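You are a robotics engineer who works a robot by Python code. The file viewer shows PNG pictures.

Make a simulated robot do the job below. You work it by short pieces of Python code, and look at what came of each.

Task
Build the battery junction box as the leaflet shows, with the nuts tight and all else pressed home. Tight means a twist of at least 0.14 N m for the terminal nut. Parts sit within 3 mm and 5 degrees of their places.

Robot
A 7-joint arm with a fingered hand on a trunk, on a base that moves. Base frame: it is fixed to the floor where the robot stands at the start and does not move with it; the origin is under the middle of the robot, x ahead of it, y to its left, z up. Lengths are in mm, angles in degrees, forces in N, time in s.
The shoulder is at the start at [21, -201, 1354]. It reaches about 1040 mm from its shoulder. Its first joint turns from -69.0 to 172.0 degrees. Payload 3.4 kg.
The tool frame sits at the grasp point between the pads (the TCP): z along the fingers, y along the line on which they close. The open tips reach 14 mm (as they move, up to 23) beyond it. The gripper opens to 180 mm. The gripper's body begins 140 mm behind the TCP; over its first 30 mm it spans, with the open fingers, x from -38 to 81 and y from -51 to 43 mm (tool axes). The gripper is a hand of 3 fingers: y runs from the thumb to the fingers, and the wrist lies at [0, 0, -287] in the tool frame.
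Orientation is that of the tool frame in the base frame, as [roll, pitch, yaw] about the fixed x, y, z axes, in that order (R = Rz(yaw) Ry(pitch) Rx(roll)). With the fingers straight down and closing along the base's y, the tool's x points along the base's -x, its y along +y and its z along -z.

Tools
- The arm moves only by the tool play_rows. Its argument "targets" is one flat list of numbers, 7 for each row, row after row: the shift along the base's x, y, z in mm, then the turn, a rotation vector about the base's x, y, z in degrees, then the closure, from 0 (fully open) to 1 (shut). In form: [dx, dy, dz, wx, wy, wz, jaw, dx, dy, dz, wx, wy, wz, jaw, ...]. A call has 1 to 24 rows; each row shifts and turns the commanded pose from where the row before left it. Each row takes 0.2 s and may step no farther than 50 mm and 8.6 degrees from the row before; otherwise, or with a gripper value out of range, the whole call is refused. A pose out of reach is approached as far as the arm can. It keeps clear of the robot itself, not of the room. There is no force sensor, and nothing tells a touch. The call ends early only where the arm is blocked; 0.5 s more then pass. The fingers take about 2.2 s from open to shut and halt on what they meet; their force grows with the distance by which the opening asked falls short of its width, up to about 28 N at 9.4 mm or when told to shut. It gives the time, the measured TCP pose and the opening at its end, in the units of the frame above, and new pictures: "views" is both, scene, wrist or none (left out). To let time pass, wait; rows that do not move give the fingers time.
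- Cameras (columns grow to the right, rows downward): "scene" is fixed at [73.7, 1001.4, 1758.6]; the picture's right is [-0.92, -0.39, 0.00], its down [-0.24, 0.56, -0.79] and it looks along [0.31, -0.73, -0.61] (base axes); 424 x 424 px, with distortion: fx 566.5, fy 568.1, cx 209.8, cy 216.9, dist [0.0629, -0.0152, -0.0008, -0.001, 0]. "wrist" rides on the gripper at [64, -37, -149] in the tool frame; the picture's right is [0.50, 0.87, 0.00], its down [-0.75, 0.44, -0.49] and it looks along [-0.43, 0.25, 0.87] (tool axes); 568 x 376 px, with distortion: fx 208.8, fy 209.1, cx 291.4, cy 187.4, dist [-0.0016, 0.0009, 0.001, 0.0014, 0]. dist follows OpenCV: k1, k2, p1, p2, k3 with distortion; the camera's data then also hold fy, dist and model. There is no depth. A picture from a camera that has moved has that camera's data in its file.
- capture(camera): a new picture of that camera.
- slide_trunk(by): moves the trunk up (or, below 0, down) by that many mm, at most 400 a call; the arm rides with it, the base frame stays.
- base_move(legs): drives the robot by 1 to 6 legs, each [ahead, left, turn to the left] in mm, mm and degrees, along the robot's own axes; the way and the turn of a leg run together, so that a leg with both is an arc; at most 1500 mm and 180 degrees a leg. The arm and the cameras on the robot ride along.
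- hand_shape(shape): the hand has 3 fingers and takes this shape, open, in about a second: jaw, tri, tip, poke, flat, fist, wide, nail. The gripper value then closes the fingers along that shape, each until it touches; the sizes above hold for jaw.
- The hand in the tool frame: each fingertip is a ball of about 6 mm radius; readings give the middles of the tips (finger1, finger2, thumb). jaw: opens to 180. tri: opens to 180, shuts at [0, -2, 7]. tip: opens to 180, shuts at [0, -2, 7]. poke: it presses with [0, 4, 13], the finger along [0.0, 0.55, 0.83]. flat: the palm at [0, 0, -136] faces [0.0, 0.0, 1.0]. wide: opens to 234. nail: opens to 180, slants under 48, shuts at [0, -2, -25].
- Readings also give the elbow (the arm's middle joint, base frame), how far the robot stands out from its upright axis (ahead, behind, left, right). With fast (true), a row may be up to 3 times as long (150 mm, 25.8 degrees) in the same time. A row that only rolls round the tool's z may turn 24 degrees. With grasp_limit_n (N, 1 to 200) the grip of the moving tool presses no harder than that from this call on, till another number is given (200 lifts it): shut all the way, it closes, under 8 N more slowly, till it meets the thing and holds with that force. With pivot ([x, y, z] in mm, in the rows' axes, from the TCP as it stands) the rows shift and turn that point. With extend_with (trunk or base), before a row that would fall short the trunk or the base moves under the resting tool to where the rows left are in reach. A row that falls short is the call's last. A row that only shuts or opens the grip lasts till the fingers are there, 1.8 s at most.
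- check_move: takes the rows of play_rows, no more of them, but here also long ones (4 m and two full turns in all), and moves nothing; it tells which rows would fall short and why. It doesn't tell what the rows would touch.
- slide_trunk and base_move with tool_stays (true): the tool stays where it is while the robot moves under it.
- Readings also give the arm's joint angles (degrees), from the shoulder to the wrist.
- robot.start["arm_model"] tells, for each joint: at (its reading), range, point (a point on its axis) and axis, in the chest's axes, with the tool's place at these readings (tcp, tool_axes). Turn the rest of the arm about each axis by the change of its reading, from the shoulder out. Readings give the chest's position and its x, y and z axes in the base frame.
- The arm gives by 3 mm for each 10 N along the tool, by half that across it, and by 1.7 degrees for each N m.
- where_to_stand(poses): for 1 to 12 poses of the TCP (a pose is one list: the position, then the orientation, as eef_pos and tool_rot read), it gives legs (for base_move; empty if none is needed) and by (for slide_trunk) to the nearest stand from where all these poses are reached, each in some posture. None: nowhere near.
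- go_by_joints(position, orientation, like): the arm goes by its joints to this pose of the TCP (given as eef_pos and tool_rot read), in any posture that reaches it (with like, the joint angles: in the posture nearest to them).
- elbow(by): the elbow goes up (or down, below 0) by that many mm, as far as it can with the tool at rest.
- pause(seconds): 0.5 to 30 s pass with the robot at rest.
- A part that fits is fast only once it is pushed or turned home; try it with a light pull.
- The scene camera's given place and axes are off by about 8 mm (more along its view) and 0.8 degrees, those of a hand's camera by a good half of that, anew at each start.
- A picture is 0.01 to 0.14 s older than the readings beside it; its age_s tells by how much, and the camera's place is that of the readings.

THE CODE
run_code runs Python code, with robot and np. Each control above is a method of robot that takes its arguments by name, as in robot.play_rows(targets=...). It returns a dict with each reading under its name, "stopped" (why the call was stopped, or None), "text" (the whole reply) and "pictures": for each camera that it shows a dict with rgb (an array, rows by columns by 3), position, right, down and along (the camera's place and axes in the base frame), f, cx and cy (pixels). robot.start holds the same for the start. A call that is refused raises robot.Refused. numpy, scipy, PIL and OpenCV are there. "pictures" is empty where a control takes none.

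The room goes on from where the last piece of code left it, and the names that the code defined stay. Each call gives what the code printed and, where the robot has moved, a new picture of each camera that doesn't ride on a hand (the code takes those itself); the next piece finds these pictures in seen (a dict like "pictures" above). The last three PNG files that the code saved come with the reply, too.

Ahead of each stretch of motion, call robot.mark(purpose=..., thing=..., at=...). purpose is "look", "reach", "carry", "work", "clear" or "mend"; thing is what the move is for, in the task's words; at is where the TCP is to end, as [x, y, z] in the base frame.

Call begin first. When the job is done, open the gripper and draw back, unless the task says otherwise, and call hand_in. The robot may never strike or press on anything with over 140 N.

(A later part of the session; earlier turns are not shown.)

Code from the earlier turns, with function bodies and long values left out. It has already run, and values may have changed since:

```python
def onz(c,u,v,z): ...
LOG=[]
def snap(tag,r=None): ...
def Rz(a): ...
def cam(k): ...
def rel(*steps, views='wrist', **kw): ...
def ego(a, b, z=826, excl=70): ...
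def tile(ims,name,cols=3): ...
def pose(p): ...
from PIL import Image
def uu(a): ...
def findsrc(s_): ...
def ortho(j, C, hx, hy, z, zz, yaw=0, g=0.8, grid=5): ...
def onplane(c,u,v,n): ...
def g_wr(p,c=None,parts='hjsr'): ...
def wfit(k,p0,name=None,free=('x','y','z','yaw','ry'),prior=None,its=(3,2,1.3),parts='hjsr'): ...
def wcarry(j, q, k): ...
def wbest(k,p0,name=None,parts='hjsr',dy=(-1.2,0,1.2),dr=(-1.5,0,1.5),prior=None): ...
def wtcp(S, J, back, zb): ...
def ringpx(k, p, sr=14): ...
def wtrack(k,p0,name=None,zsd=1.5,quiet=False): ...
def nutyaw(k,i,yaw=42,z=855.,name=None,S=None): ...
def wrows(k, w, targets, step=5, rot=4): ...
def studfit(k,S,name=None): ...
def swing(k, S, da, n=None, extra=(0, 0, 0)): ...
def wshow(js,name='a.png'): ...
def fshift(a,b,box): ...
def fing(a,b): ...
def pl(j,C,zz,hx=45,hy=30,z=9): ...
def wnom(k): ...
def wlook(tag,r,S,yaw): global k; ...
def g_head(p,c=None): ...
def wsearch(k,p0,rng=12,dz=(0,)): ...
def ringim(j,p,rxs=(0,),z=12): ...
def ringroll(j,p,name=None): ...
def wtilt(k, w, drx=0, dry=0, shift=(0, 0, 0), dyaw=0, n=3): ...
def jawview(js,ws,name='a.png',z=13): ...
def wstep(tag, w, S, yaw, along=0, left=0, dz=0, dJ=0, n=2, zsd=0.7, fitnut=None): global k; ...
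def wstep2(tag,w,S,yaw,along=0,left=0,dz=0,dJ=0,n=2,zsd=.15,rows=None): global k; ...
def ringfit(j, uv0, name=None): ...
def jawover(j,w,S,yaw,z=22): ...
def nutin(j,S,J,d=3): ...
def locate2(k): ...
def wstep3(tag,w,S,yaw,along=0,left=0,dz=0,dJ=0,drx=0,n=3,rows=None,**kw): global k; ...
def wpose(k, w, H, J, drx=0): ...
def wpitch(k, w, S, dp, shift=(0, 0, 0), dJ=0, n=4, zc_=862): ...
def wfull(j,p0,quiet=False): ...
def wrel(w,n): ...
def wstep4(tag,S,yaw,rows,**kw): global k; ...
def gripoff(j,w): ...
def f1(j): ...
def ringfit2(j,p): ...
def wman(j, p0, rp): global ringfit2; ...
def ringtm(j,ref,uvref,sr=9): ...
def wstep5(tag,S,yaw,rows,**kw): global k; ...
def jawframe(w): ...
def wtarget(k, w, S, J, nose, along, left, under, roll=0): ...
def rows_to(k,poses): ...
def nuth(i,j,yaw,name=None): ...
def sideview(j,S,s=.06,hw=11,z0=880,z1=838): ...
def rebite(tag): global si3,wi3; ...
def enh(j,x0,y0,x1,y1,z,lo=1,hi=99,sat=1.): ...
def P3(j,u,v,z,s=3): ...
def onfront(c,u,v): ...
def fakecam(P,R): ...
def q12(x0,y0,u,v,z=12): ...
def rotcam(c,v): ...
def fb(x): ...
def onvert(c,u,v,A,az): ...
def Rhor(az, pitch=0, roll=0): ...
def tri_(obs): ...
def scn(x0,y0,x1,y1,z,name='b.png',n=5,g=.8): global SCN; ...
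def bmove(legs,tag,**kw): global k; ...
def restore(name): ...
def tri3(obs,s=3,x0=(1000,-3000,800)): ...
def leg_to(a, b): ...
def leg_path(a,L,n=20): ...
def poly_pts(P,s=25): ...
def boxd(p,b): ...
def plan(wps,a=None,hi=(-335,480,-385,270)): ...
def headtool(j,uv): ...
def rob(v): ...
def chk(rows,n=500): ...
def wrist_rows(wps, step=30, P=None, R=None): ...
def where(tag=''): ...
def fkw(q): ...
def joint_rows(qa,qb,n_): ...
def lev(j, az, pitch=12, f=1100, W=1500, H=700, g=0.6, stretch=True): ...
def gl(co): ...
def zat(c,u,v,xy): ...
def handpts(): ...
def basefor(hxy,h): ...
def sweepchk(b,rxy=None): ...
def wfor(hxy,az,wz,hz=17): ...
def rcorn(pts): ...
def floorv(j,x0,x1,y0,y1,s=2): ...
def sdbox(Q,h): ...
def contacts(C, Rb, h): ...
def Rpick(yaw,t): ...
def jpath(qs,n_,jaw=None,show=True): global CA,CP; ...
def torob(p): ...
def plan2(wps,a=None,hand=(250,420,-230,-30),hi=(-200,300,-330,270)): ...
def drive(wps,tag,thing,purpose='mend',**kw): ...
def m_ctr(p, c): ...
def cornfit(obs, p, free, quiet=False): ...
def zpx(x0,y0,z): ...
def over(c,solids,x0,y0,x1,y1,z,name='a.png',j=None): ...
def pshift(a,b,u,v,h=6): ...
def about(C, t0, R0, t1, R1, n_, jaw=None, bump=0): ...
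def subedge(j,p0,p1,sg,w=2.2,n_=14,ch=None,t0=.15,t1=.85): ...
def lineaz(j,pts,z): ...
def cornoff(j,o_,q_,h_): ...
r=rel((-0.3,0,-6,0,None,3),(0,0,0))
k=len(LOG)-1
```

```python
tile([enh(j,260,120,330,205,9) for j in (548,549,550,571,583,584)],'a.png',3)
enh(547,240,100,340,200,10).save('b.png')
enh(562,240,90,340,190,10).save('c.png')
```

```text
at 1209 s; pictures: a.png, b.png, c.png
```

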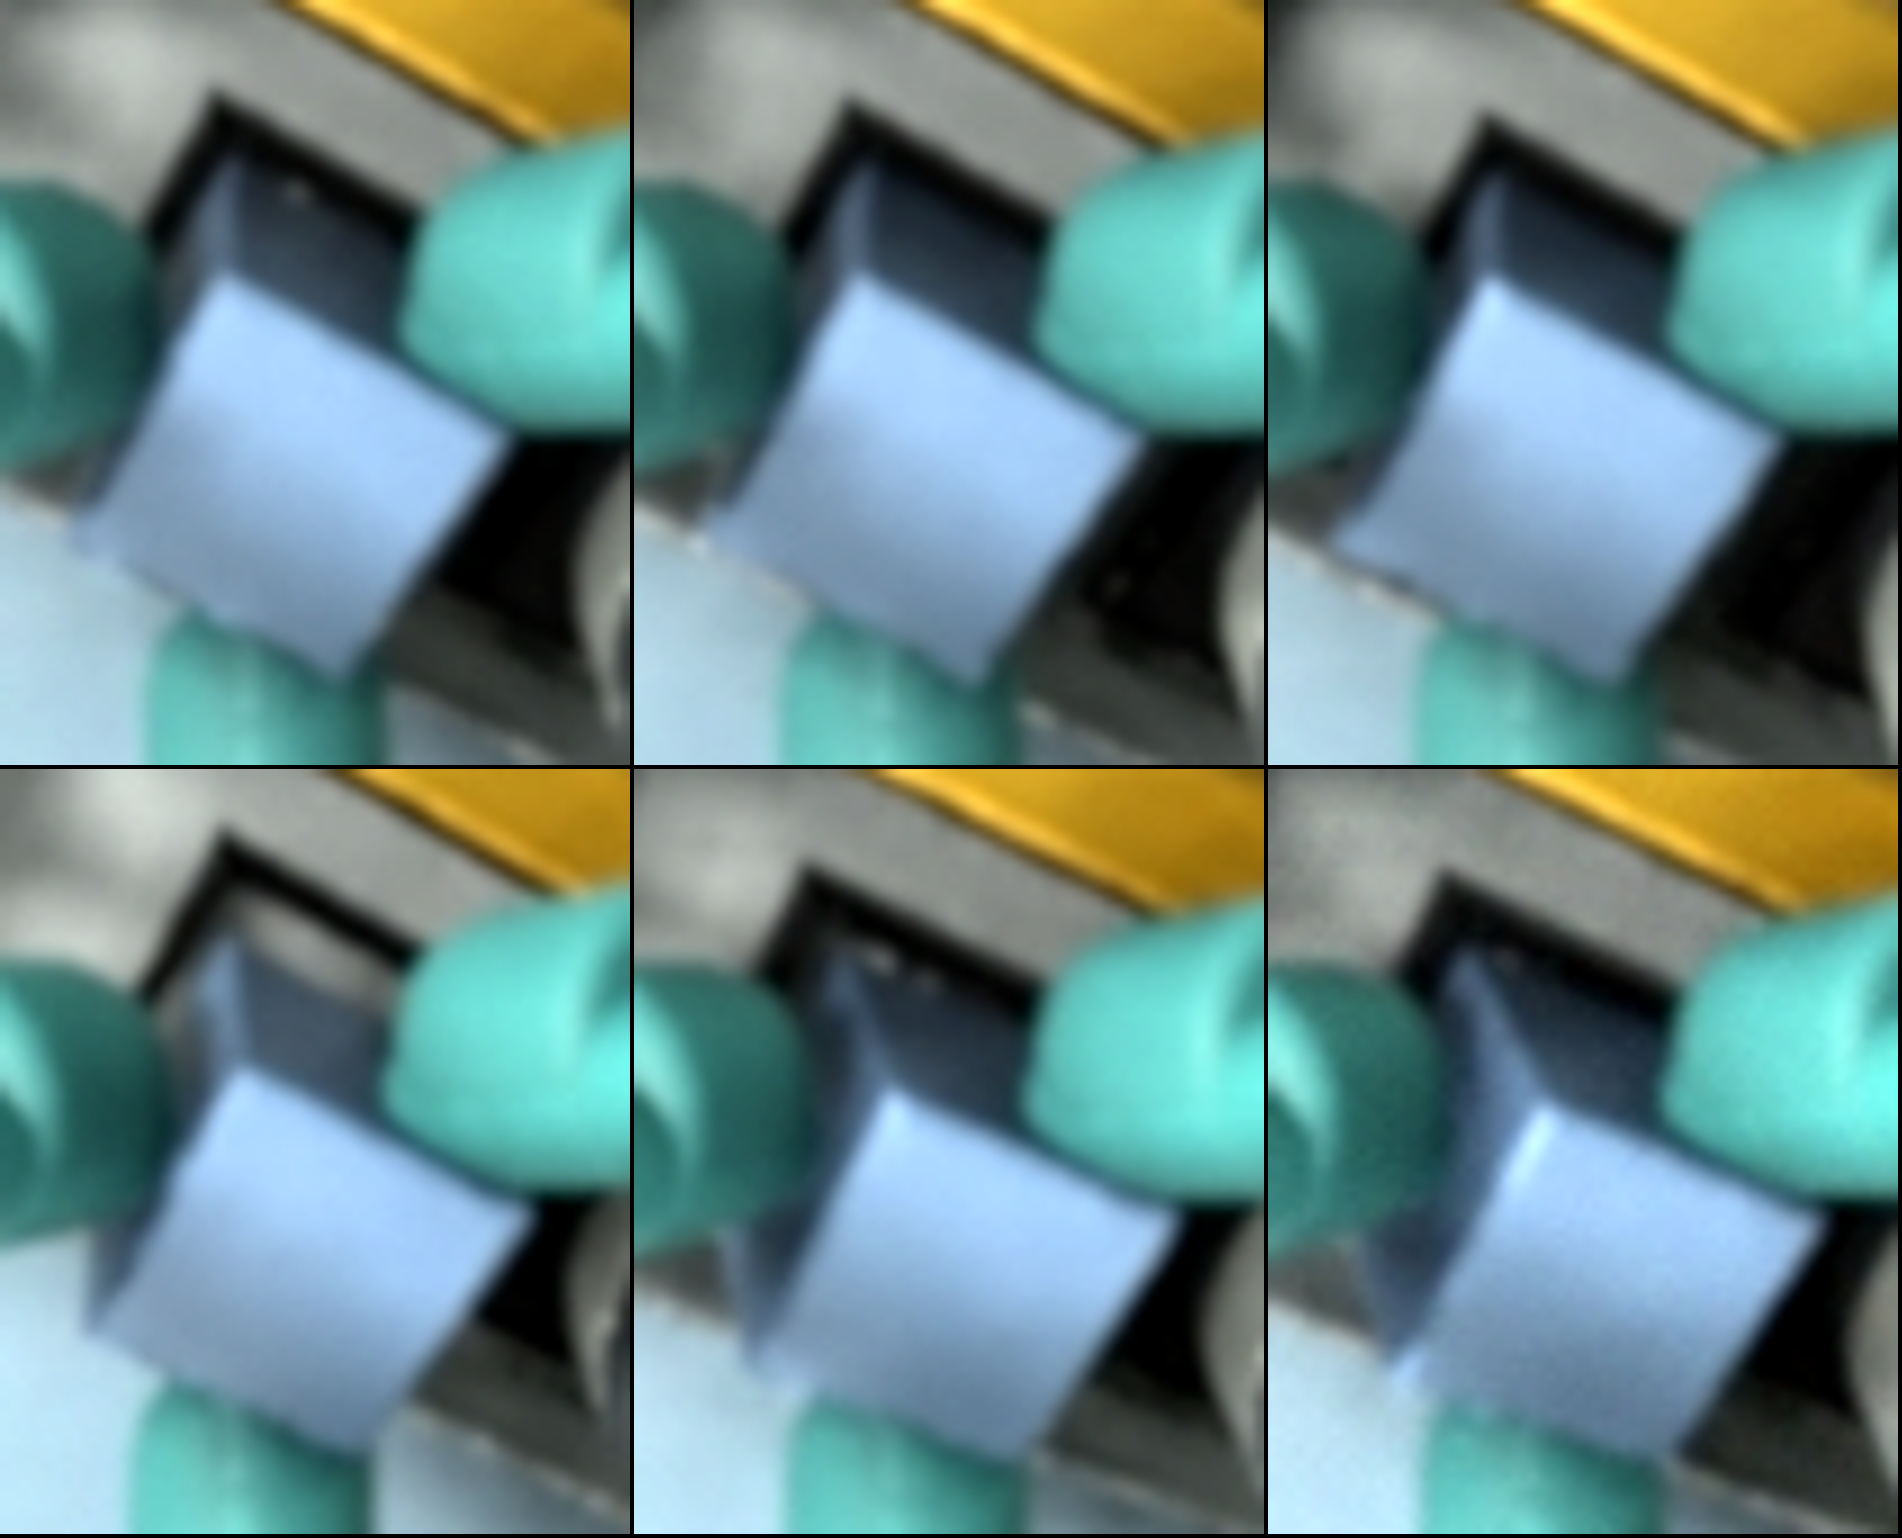

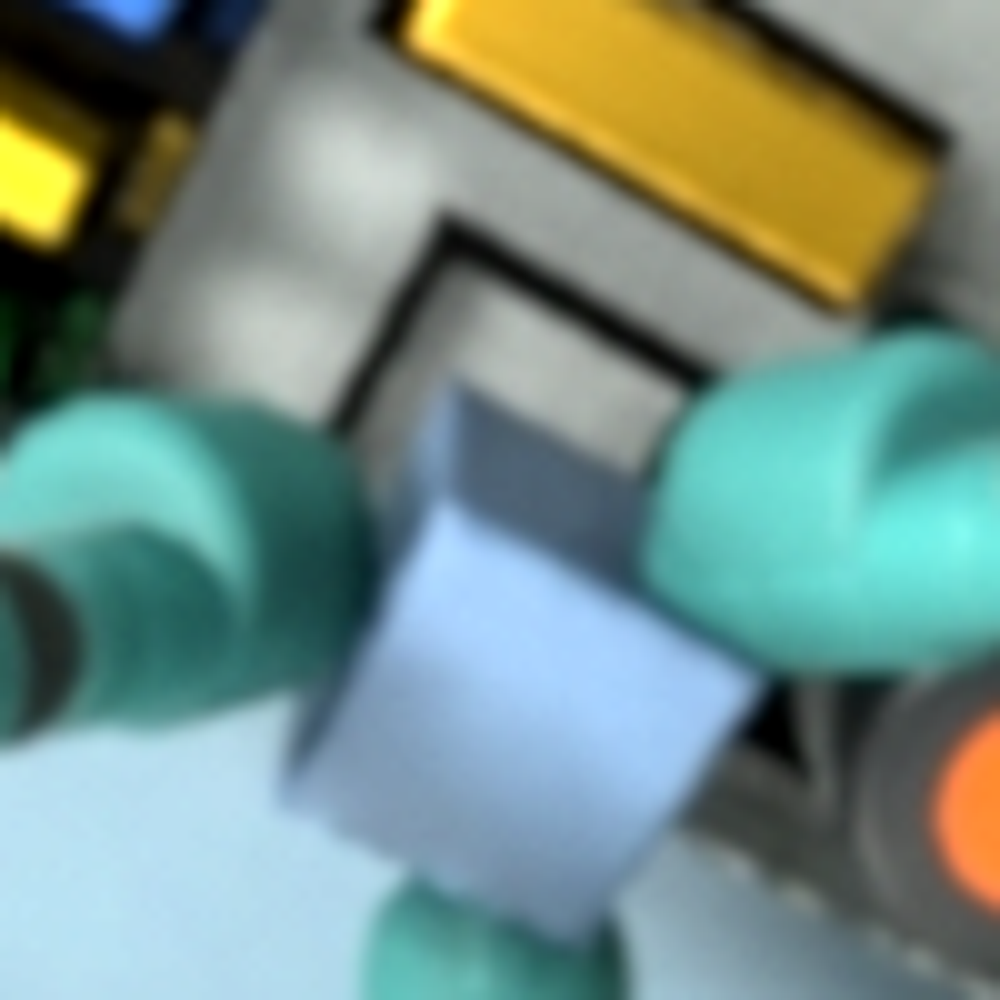

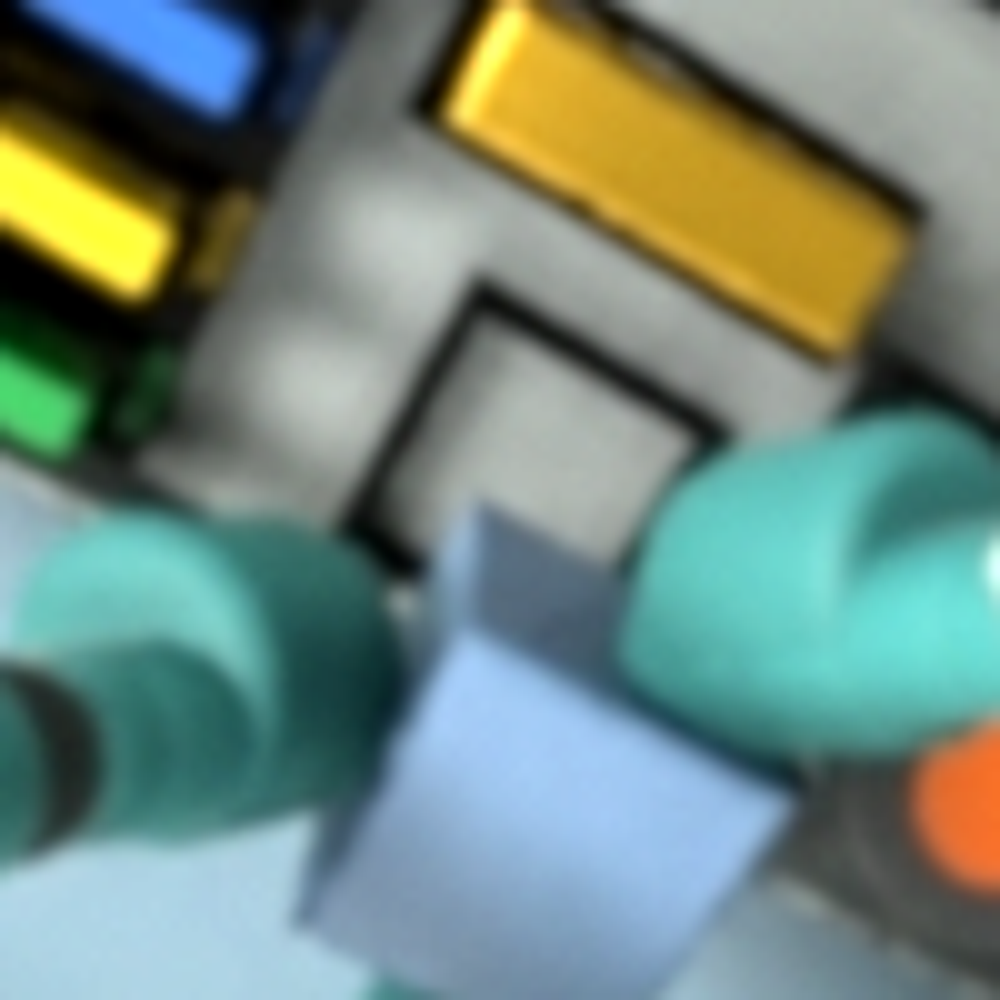

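```python
Z9=zpx(260,120,9)
obsd={548:dict(A=(228,275),B=(515,437),C=(340,682),D=(82,545),a=(238,152),O=(215,90)),
549:dict(A=(228,275),B=(512,437),C=(340,686),D=(76,535),a=(236,160),O=(216,96)),
550:dict(A=(224,277),B=(517,440),C=(345,686),D=(66,545),a=(232,172),O=(219,113)),
571:dict(A=(238,300),B=(535,445),C=(368,690),D=(88,562),a=(232,160),O=(224,58)),
583:dict(A=(258,322),B=(548,448),C=(385,692),D=(125,600),a=(205,180),O=(172,90)),
584:dict(A=(275,338),B=(560,452),C=(400,697),D=(130,614),a=(195,182),O=(178,100))}
sg=dict(A=(-1,-1,1),B=(-1,1,1),C=(1,1,1),D=(1,-1,1),a=(-1,-1,0))
fits={}
for j,o in obsd.items():
    c=cam(j);p=dict(x=484,y=-63,z=LOG[j]['eef'][2]-31,yaw=-2.7,rx=0,ry=0,a=28,b=28,h=32)
    q=cornfit([(c,sg[n],Z9(*o[n])) for n in sg],p,['x','y','z','yaw','rx','ry']);fits[j]=q
    Oc=onz(c,*Z9(*o['O']),825.3);R_,O_=pose(q)
    print(j,'eef',LOG[j]['eef'],'pocket outer corner',Oc.round(1))
    for s in ((-1,-1),(1,-1),(-1,1),(1,1)):
        P_=O_+R_@[s[0]*14,s[1]*14,0];print('    ',s,(Rz(2.7)@(P_-Oc)).round(1))
c=cam(562);Zc=zpx(240,90,10)
for z in (825.3,833.6):
    P_=[onz(c,*Zc(*u),z) for u in ((483,276),(730,428),(335,532))];print(z,np.round(P_,1),np.linalg.norm(P_[1]-P_[0]),np.linalg.norm(P_[2]-P_[0]))
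```

```text
{'x': 483.46, 'y': -61.54, 'z': 834.67, 'yaw': -2.88, 'rx': 0.02, 'ry': 1.46} res 1.13
548 eef [483.8 -64.5 867.4] pocket outer corner [466.6 -78.6 825.3]
     (-1, -1) [2.  3.9 9.7]
     (1, -1) [30.   3.8  9. ]
     (-1, 1) [ 2.1 31.9  9.7]
     (1, 1) [30.1 31.8  9. ]
{'x': 485.46, 'y': -61.21, 'z': 828.19, 'yaw': -3.44, 'rx': 0.85, 'ry': 0.07} res 0.8
549 eef [484.3 -64.  860.9] pocket outer corner [466.6 -78.8 825.3]
     (-1, -1) [3.9 4.6 2.7]
     (1, -1) [31.9  4.3  2.7]
     (-1, 1) [ 4.2 32.6  3.1]
     (1, 1) [32.2 32.3  3.1]
{'x': 485.49, 'y': -61.84, 'z': 825.72, 'yaw': -2.86, 'rx': 1.33, 'ry': -1.45} res 0.23
550 eef [483.7 -63.9 855.3] pocket outer corner [466.4 -78.8 825.3]
     (-1, -1) [ 4.3  3.9 -0.3]
     (1, -1) [32.2  3.8  0.5]
     (-1, 1) [ 4.3 31.9  0.4]
     (1, 1) [32.3 31.8  1.1]
{'x': 483.41, 'y': -62.4, 'z': 849.47, 'yaw': -1.58, 'rx': -2.89, 'ry': 2.36} res 0.43
571 eef [483.9 -64.4 878.6] pocket outer corner [466.6 -78.7 825.3]
     (-1, -1) [ 2.4  2.8 25.5]
     (1, -1) [30.3  3.4 24.3]
     (-1, 1) [ 1.8 30.8 24. ]
     (1, 1) [29.8 31.3 22.9]
{'x': 485.49, 'y': -59.99, 'z': 833.26, 'yaw': -2.11, 'rx': -3.49, 'ry': -0.87} res 1.04
583 eef [482.3 -64.6 864.7] pocket outer corner [466.5 -78.4 825.3]
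     (-1, -1) [4.2 5.1 8.6]
     (1, -1) [32.2  5.4  9. ]
     (-1, 1) [ 4.  33.1  6.9]
     (1, 1) [32.  33.4  7.3]
{'x': 484.82, 'y': -61.7, 'z': 832.74, 'yaw': -2.0, 'rx': -7.12, 'ry': -1.04} res 0.52
584 eef [482.4 -65.5 860. ] pocket outer corner [466.4 -78.2 825.3]
     (-1, -1) [3.8 3.3 8.9]
     (1, -1) [31.8  3.7  9.4]
     (-1, 1) [ 3.5 31.1  5.5]
     (1, 1) [31.5 31.4  6. ]
825.3 [[468.  -78.1 825.3]
 [470.1 -44.  825.3]
 [503.1 -80.5 825.3]] 34.13167037497427 35.23020338115977
833.6 [[466.4 -78.8 833.6]
 [468.5 -45.9 833.6]
 [500.4 -81.1 833.6]] 32.98700616131639 34.048697975556536
at 1209 s; pictures: none, as the robot has not moved
```

```python
robot.mark(purpose='mend',thing='blue relay',at=[482,-63.5,861.5])
r=rel((0,0,2.2),(-0.3,1.2,0),(0,0,0));snap('relay eased 8',r);k=len(LOG)-1
ego(k-1,k)
print(pshift(k-1,k,290,157),pshift(k-1,k,320,170))
tile([enh(j,260,120,330,205,9) for j in (583,584,k)],'b.png',3);tile([enh(j,270,122,300,152,20) for j in (583,584,k)],'a.png',3)
```

```text
t 1210.6 pos [482.7, -65.2, 860.5] rot [173.2, -0.3, 175.5] gap 30.0 stop None q [44.6, 35.0, -67.8, 94.4, 57.4, -80.5, -32.2]
   tips [[16.8, 9.9, 7.2], [-17.6, 10.8, 6.6], [0.2, -15.4, 5.1]]
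pic 585 relay eased 8 [ 414.  -113.7 1004.3]
ego 584->585 TCP shift [-0.71, 0.34, 0.71] turn [-0.07, -0.0, -0.02] n 150 med 0.11
[-0.9 -0.6] [-0.5  0.3]
at 1211 s; pictures: scene, b.png, a.png
```

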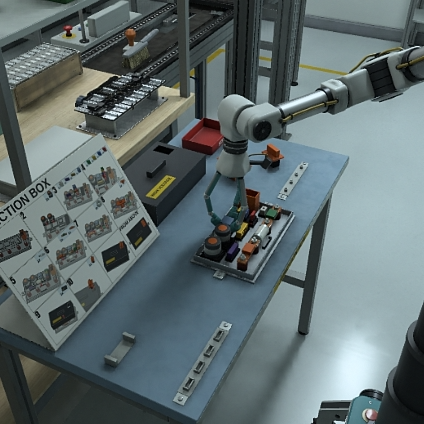

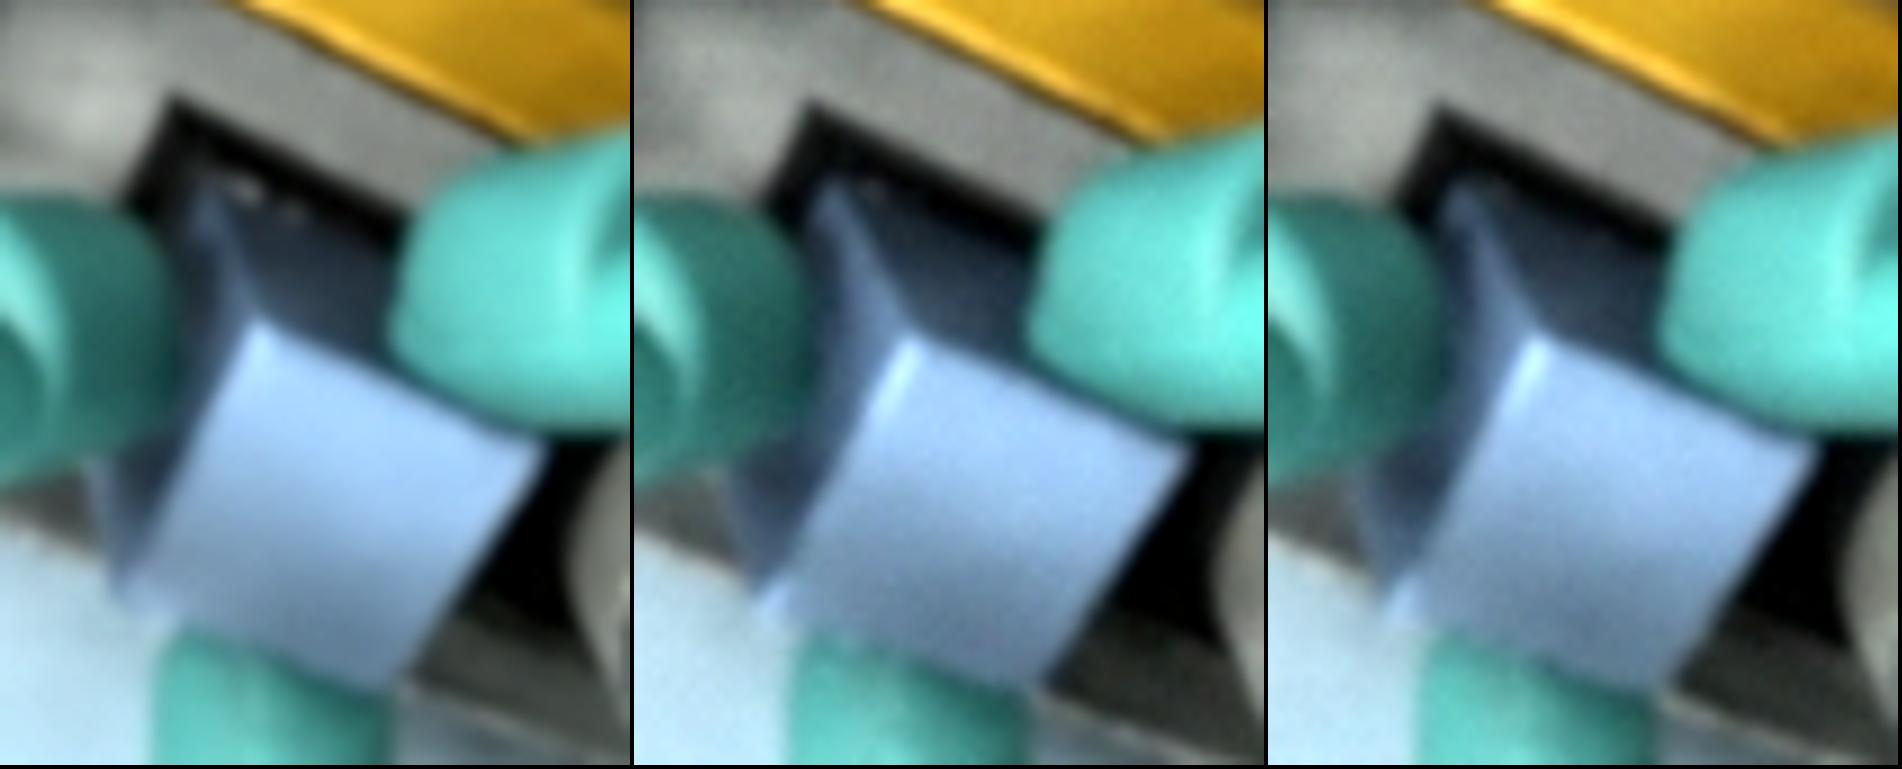

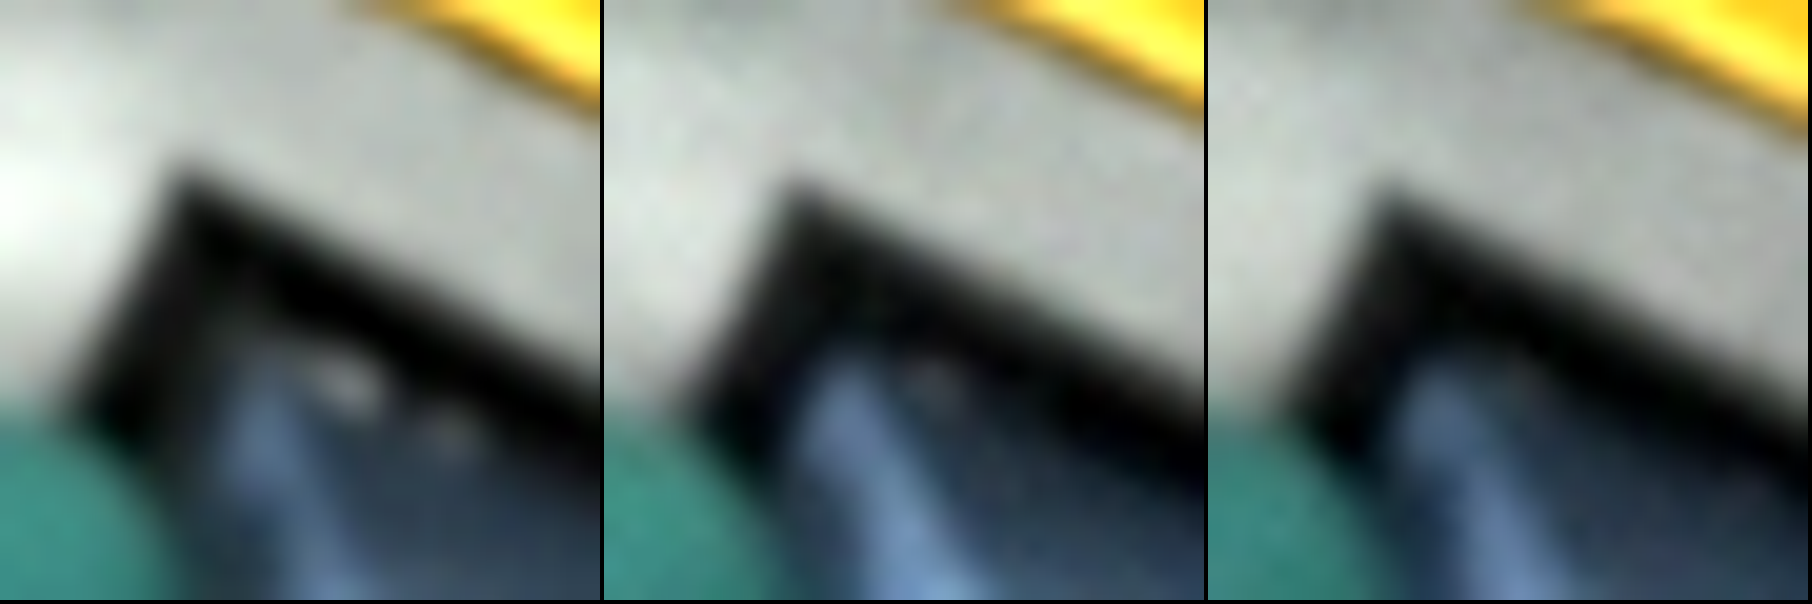

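```python
r=rel((0,0,1.2),(0.2,1.5,0),(0,0,0));snap('relay eased 9',r);k=len(LOG)-1
ego(k-1,k)
print(pshift(k-1,k,290,157),pshift(k-1,k,320,170))
tile([enh(j,260,120,330,205,9) for j in (584,585,k)],'b.png',3);tile([enh(j,270,122,300,152,20) for j in (584,585,k)],'a.png',3)
```

```text
t 1211.6 pos [481.2, -62.1, 860.7] rot [173.2, -0.4, 175.6] gap 30.0 stop None q [44.7, 34.8, -67.9, 94.5, 57.3, -80.8, -31.9]
   tips [[16.2, 8.6, 6.9], [-19.6, 9.9, 6.2], [0.2, -15.4, 5.1]]
pic 586 relay eased 9 [ 415.8 -111.5 1005.5]
ego 585->586 TCP shift [-0.16, 1.98, 1.12] turn [-0.03, 0.05, -0.0] n 157 med 0.21
[0.3 1.4] [-1.6 -0.4]
at 1212 s; pictures: scene, b.png, a.png
```

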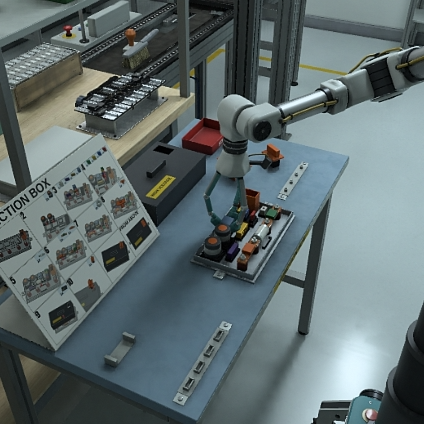

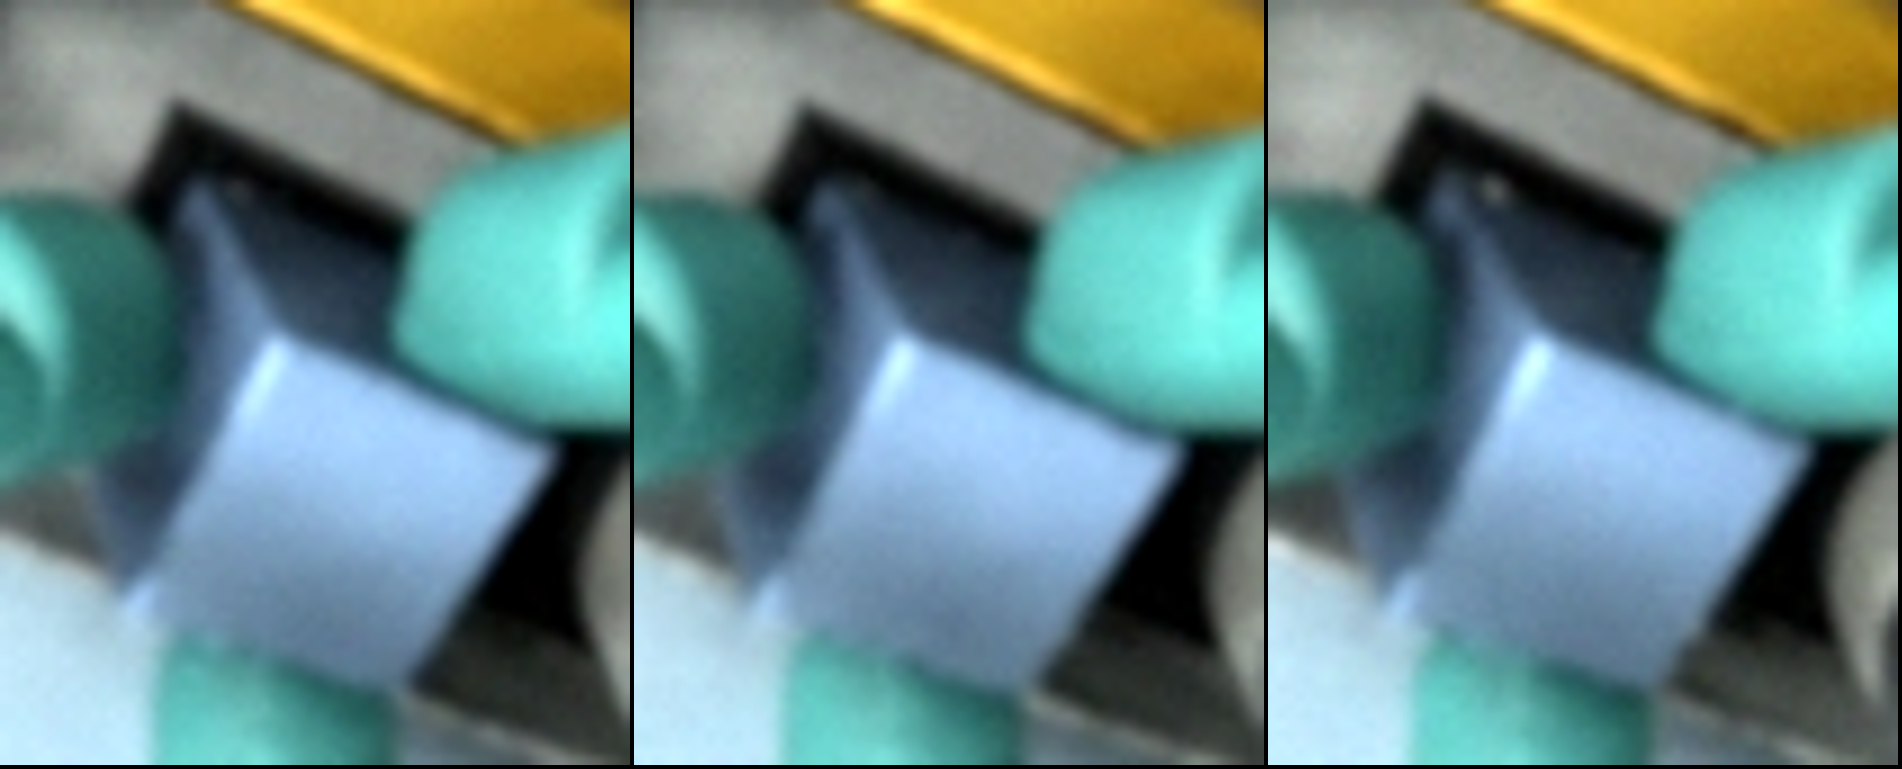

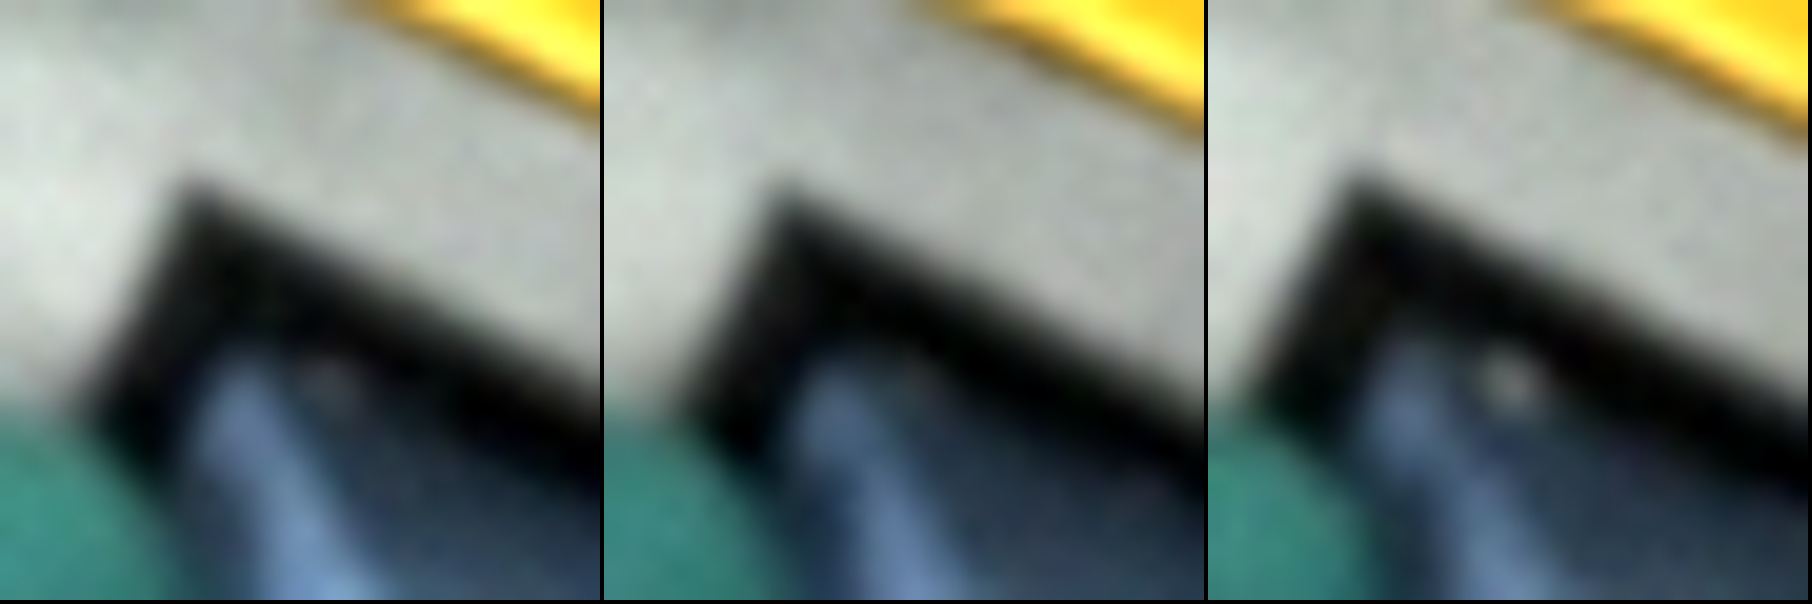

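```python
ax_=Rz(-2.7)@[1,0,0]
robot.mark(purpose='carry',thing='blue relay',at=[482,-65,858])
r=rel((0,-2.6,-1.5,ax_*5,None,3),(0,0,-1.5),(0,0,0));snap('relay swung in',r);k=len(LOG)-1
ego(k-1,k)
print(pshift(k-1,k,290,157),pshift(k-1,k,320,170))
tile([enh(j,260,120,330,205,9) for j in (585,586,k)],'b.png',3);tile([enh(j,266,120,296,150,20) for j in (585,586,k)],'a.png',3)
```

```text
t 1212.7 pos [482.7, -65.1, 861.4] rot [168.4, -0.2, 175.7] gap 29.8 stop None q [43.0, 37.0, -65.6, 95.0, 60.2, -76.8, -35.0]
   tips [[16.2, 8.6, 6.9], [-19.6, 9.9, 6.2], [0.2, -15.4, 5.1]]
pic 587 relay swung in [ 413.7 -125.6  999.6]
ego 586->587 TCP shift [0.98, -4.03, -3.08] turn [4.38, 0.44, 0.38] n 147 med 1.37
[ 0.4 -0.2] [0.6 0.3]
at 1213 s; pictures: scene, b.png, a.png
```

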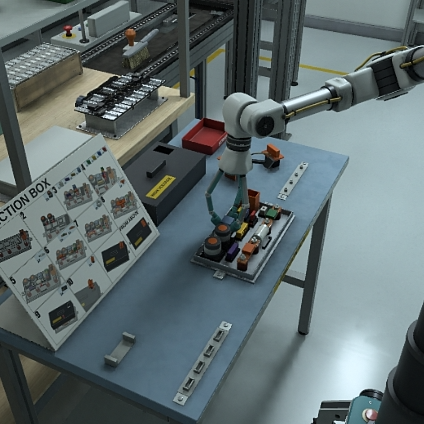

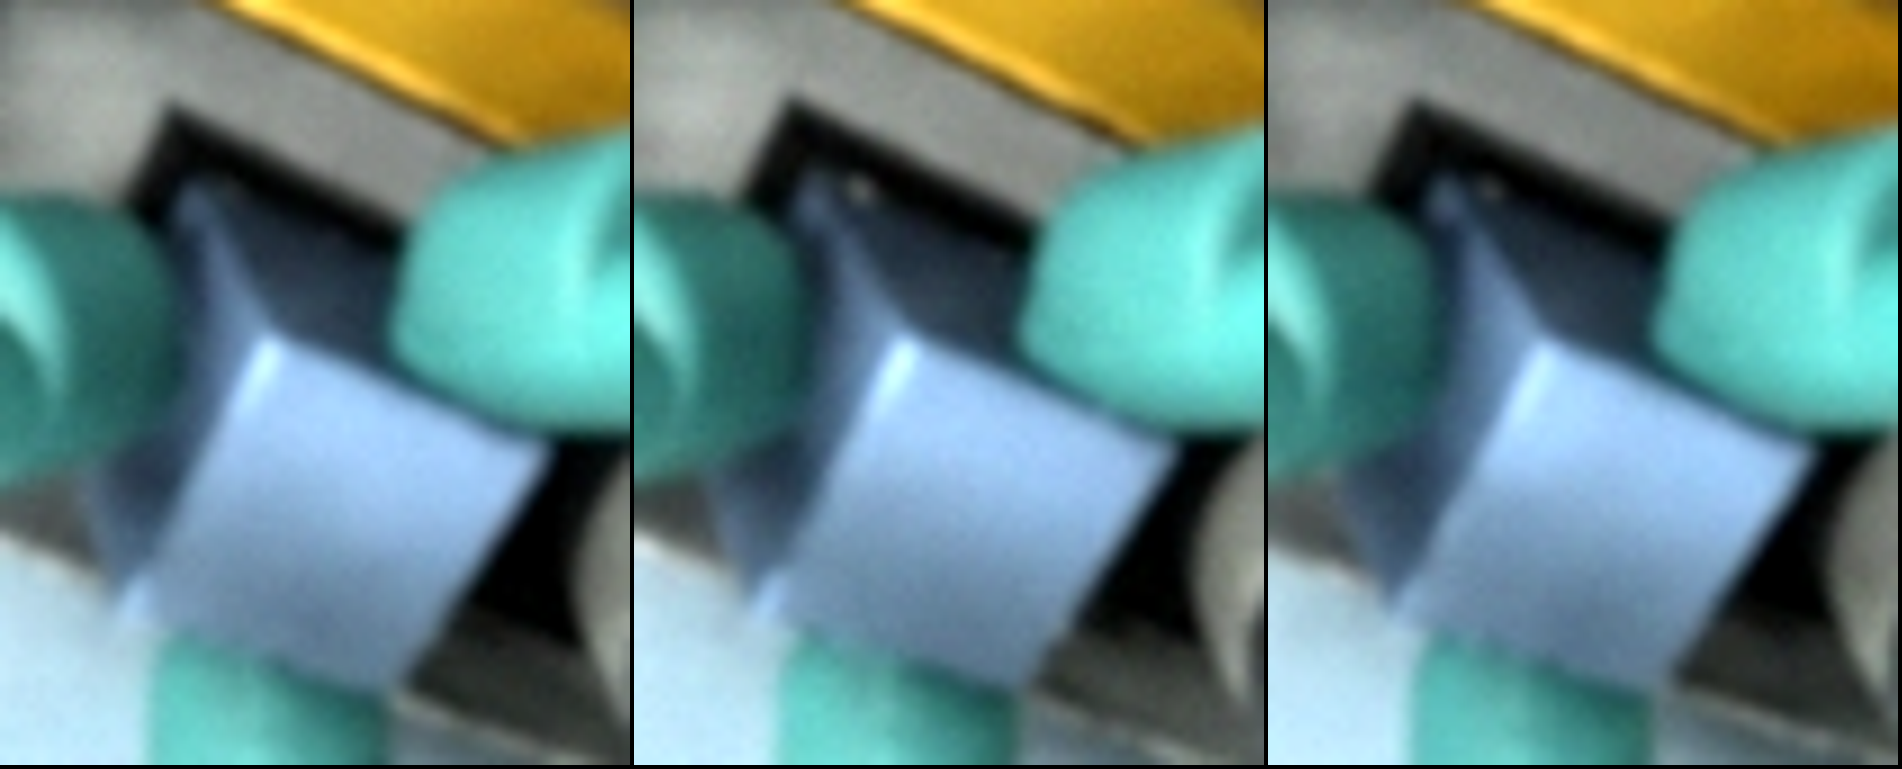

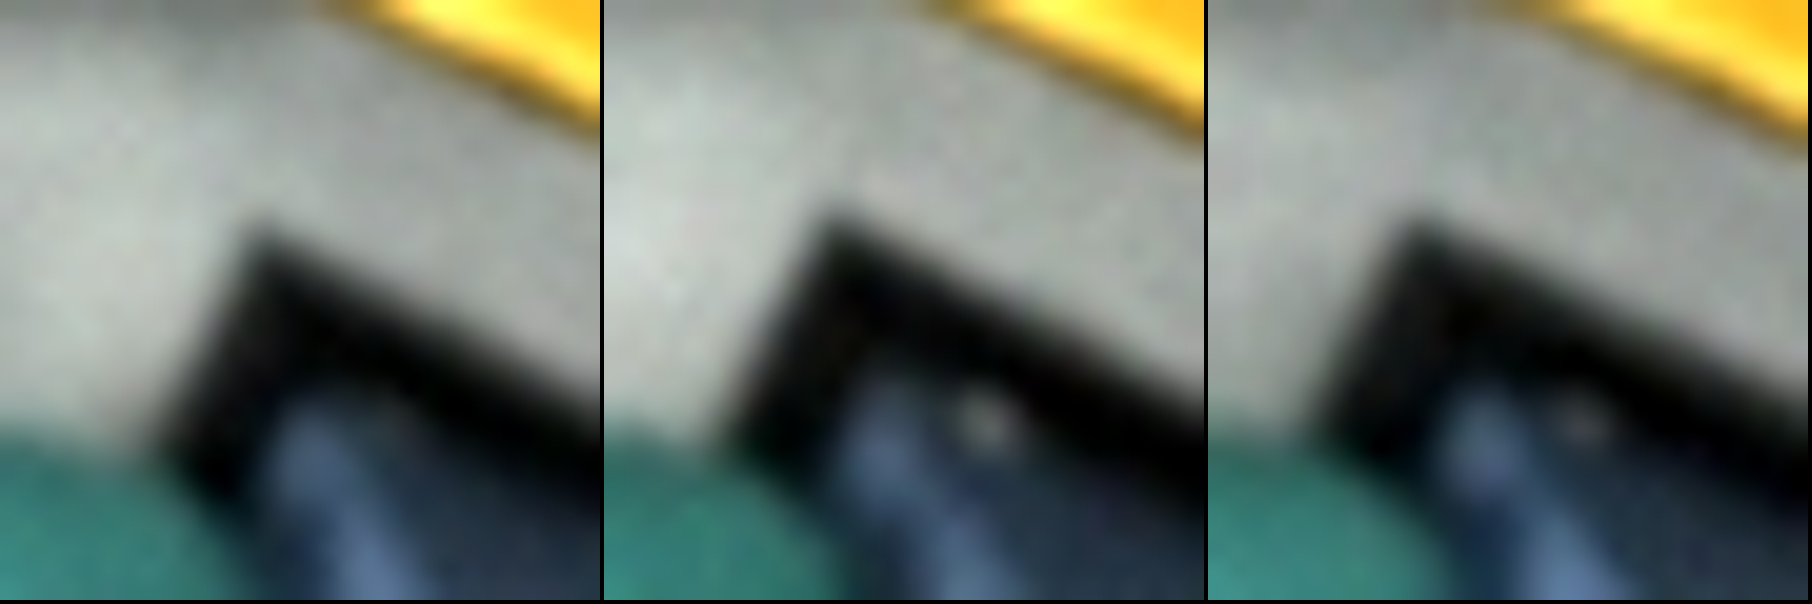

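```python
tile([enh(j,240,105,345,215,6,sat=1.5) for j in (545,546,565,566,569,570)],'a.png',3)
tile([enh(j,240,105,345,215,6,sat=1.5) for j in (547,562,563,564,567,568)],'b.png',3)
```

```text
at 1213 s; pictures: a.png, b.png
```

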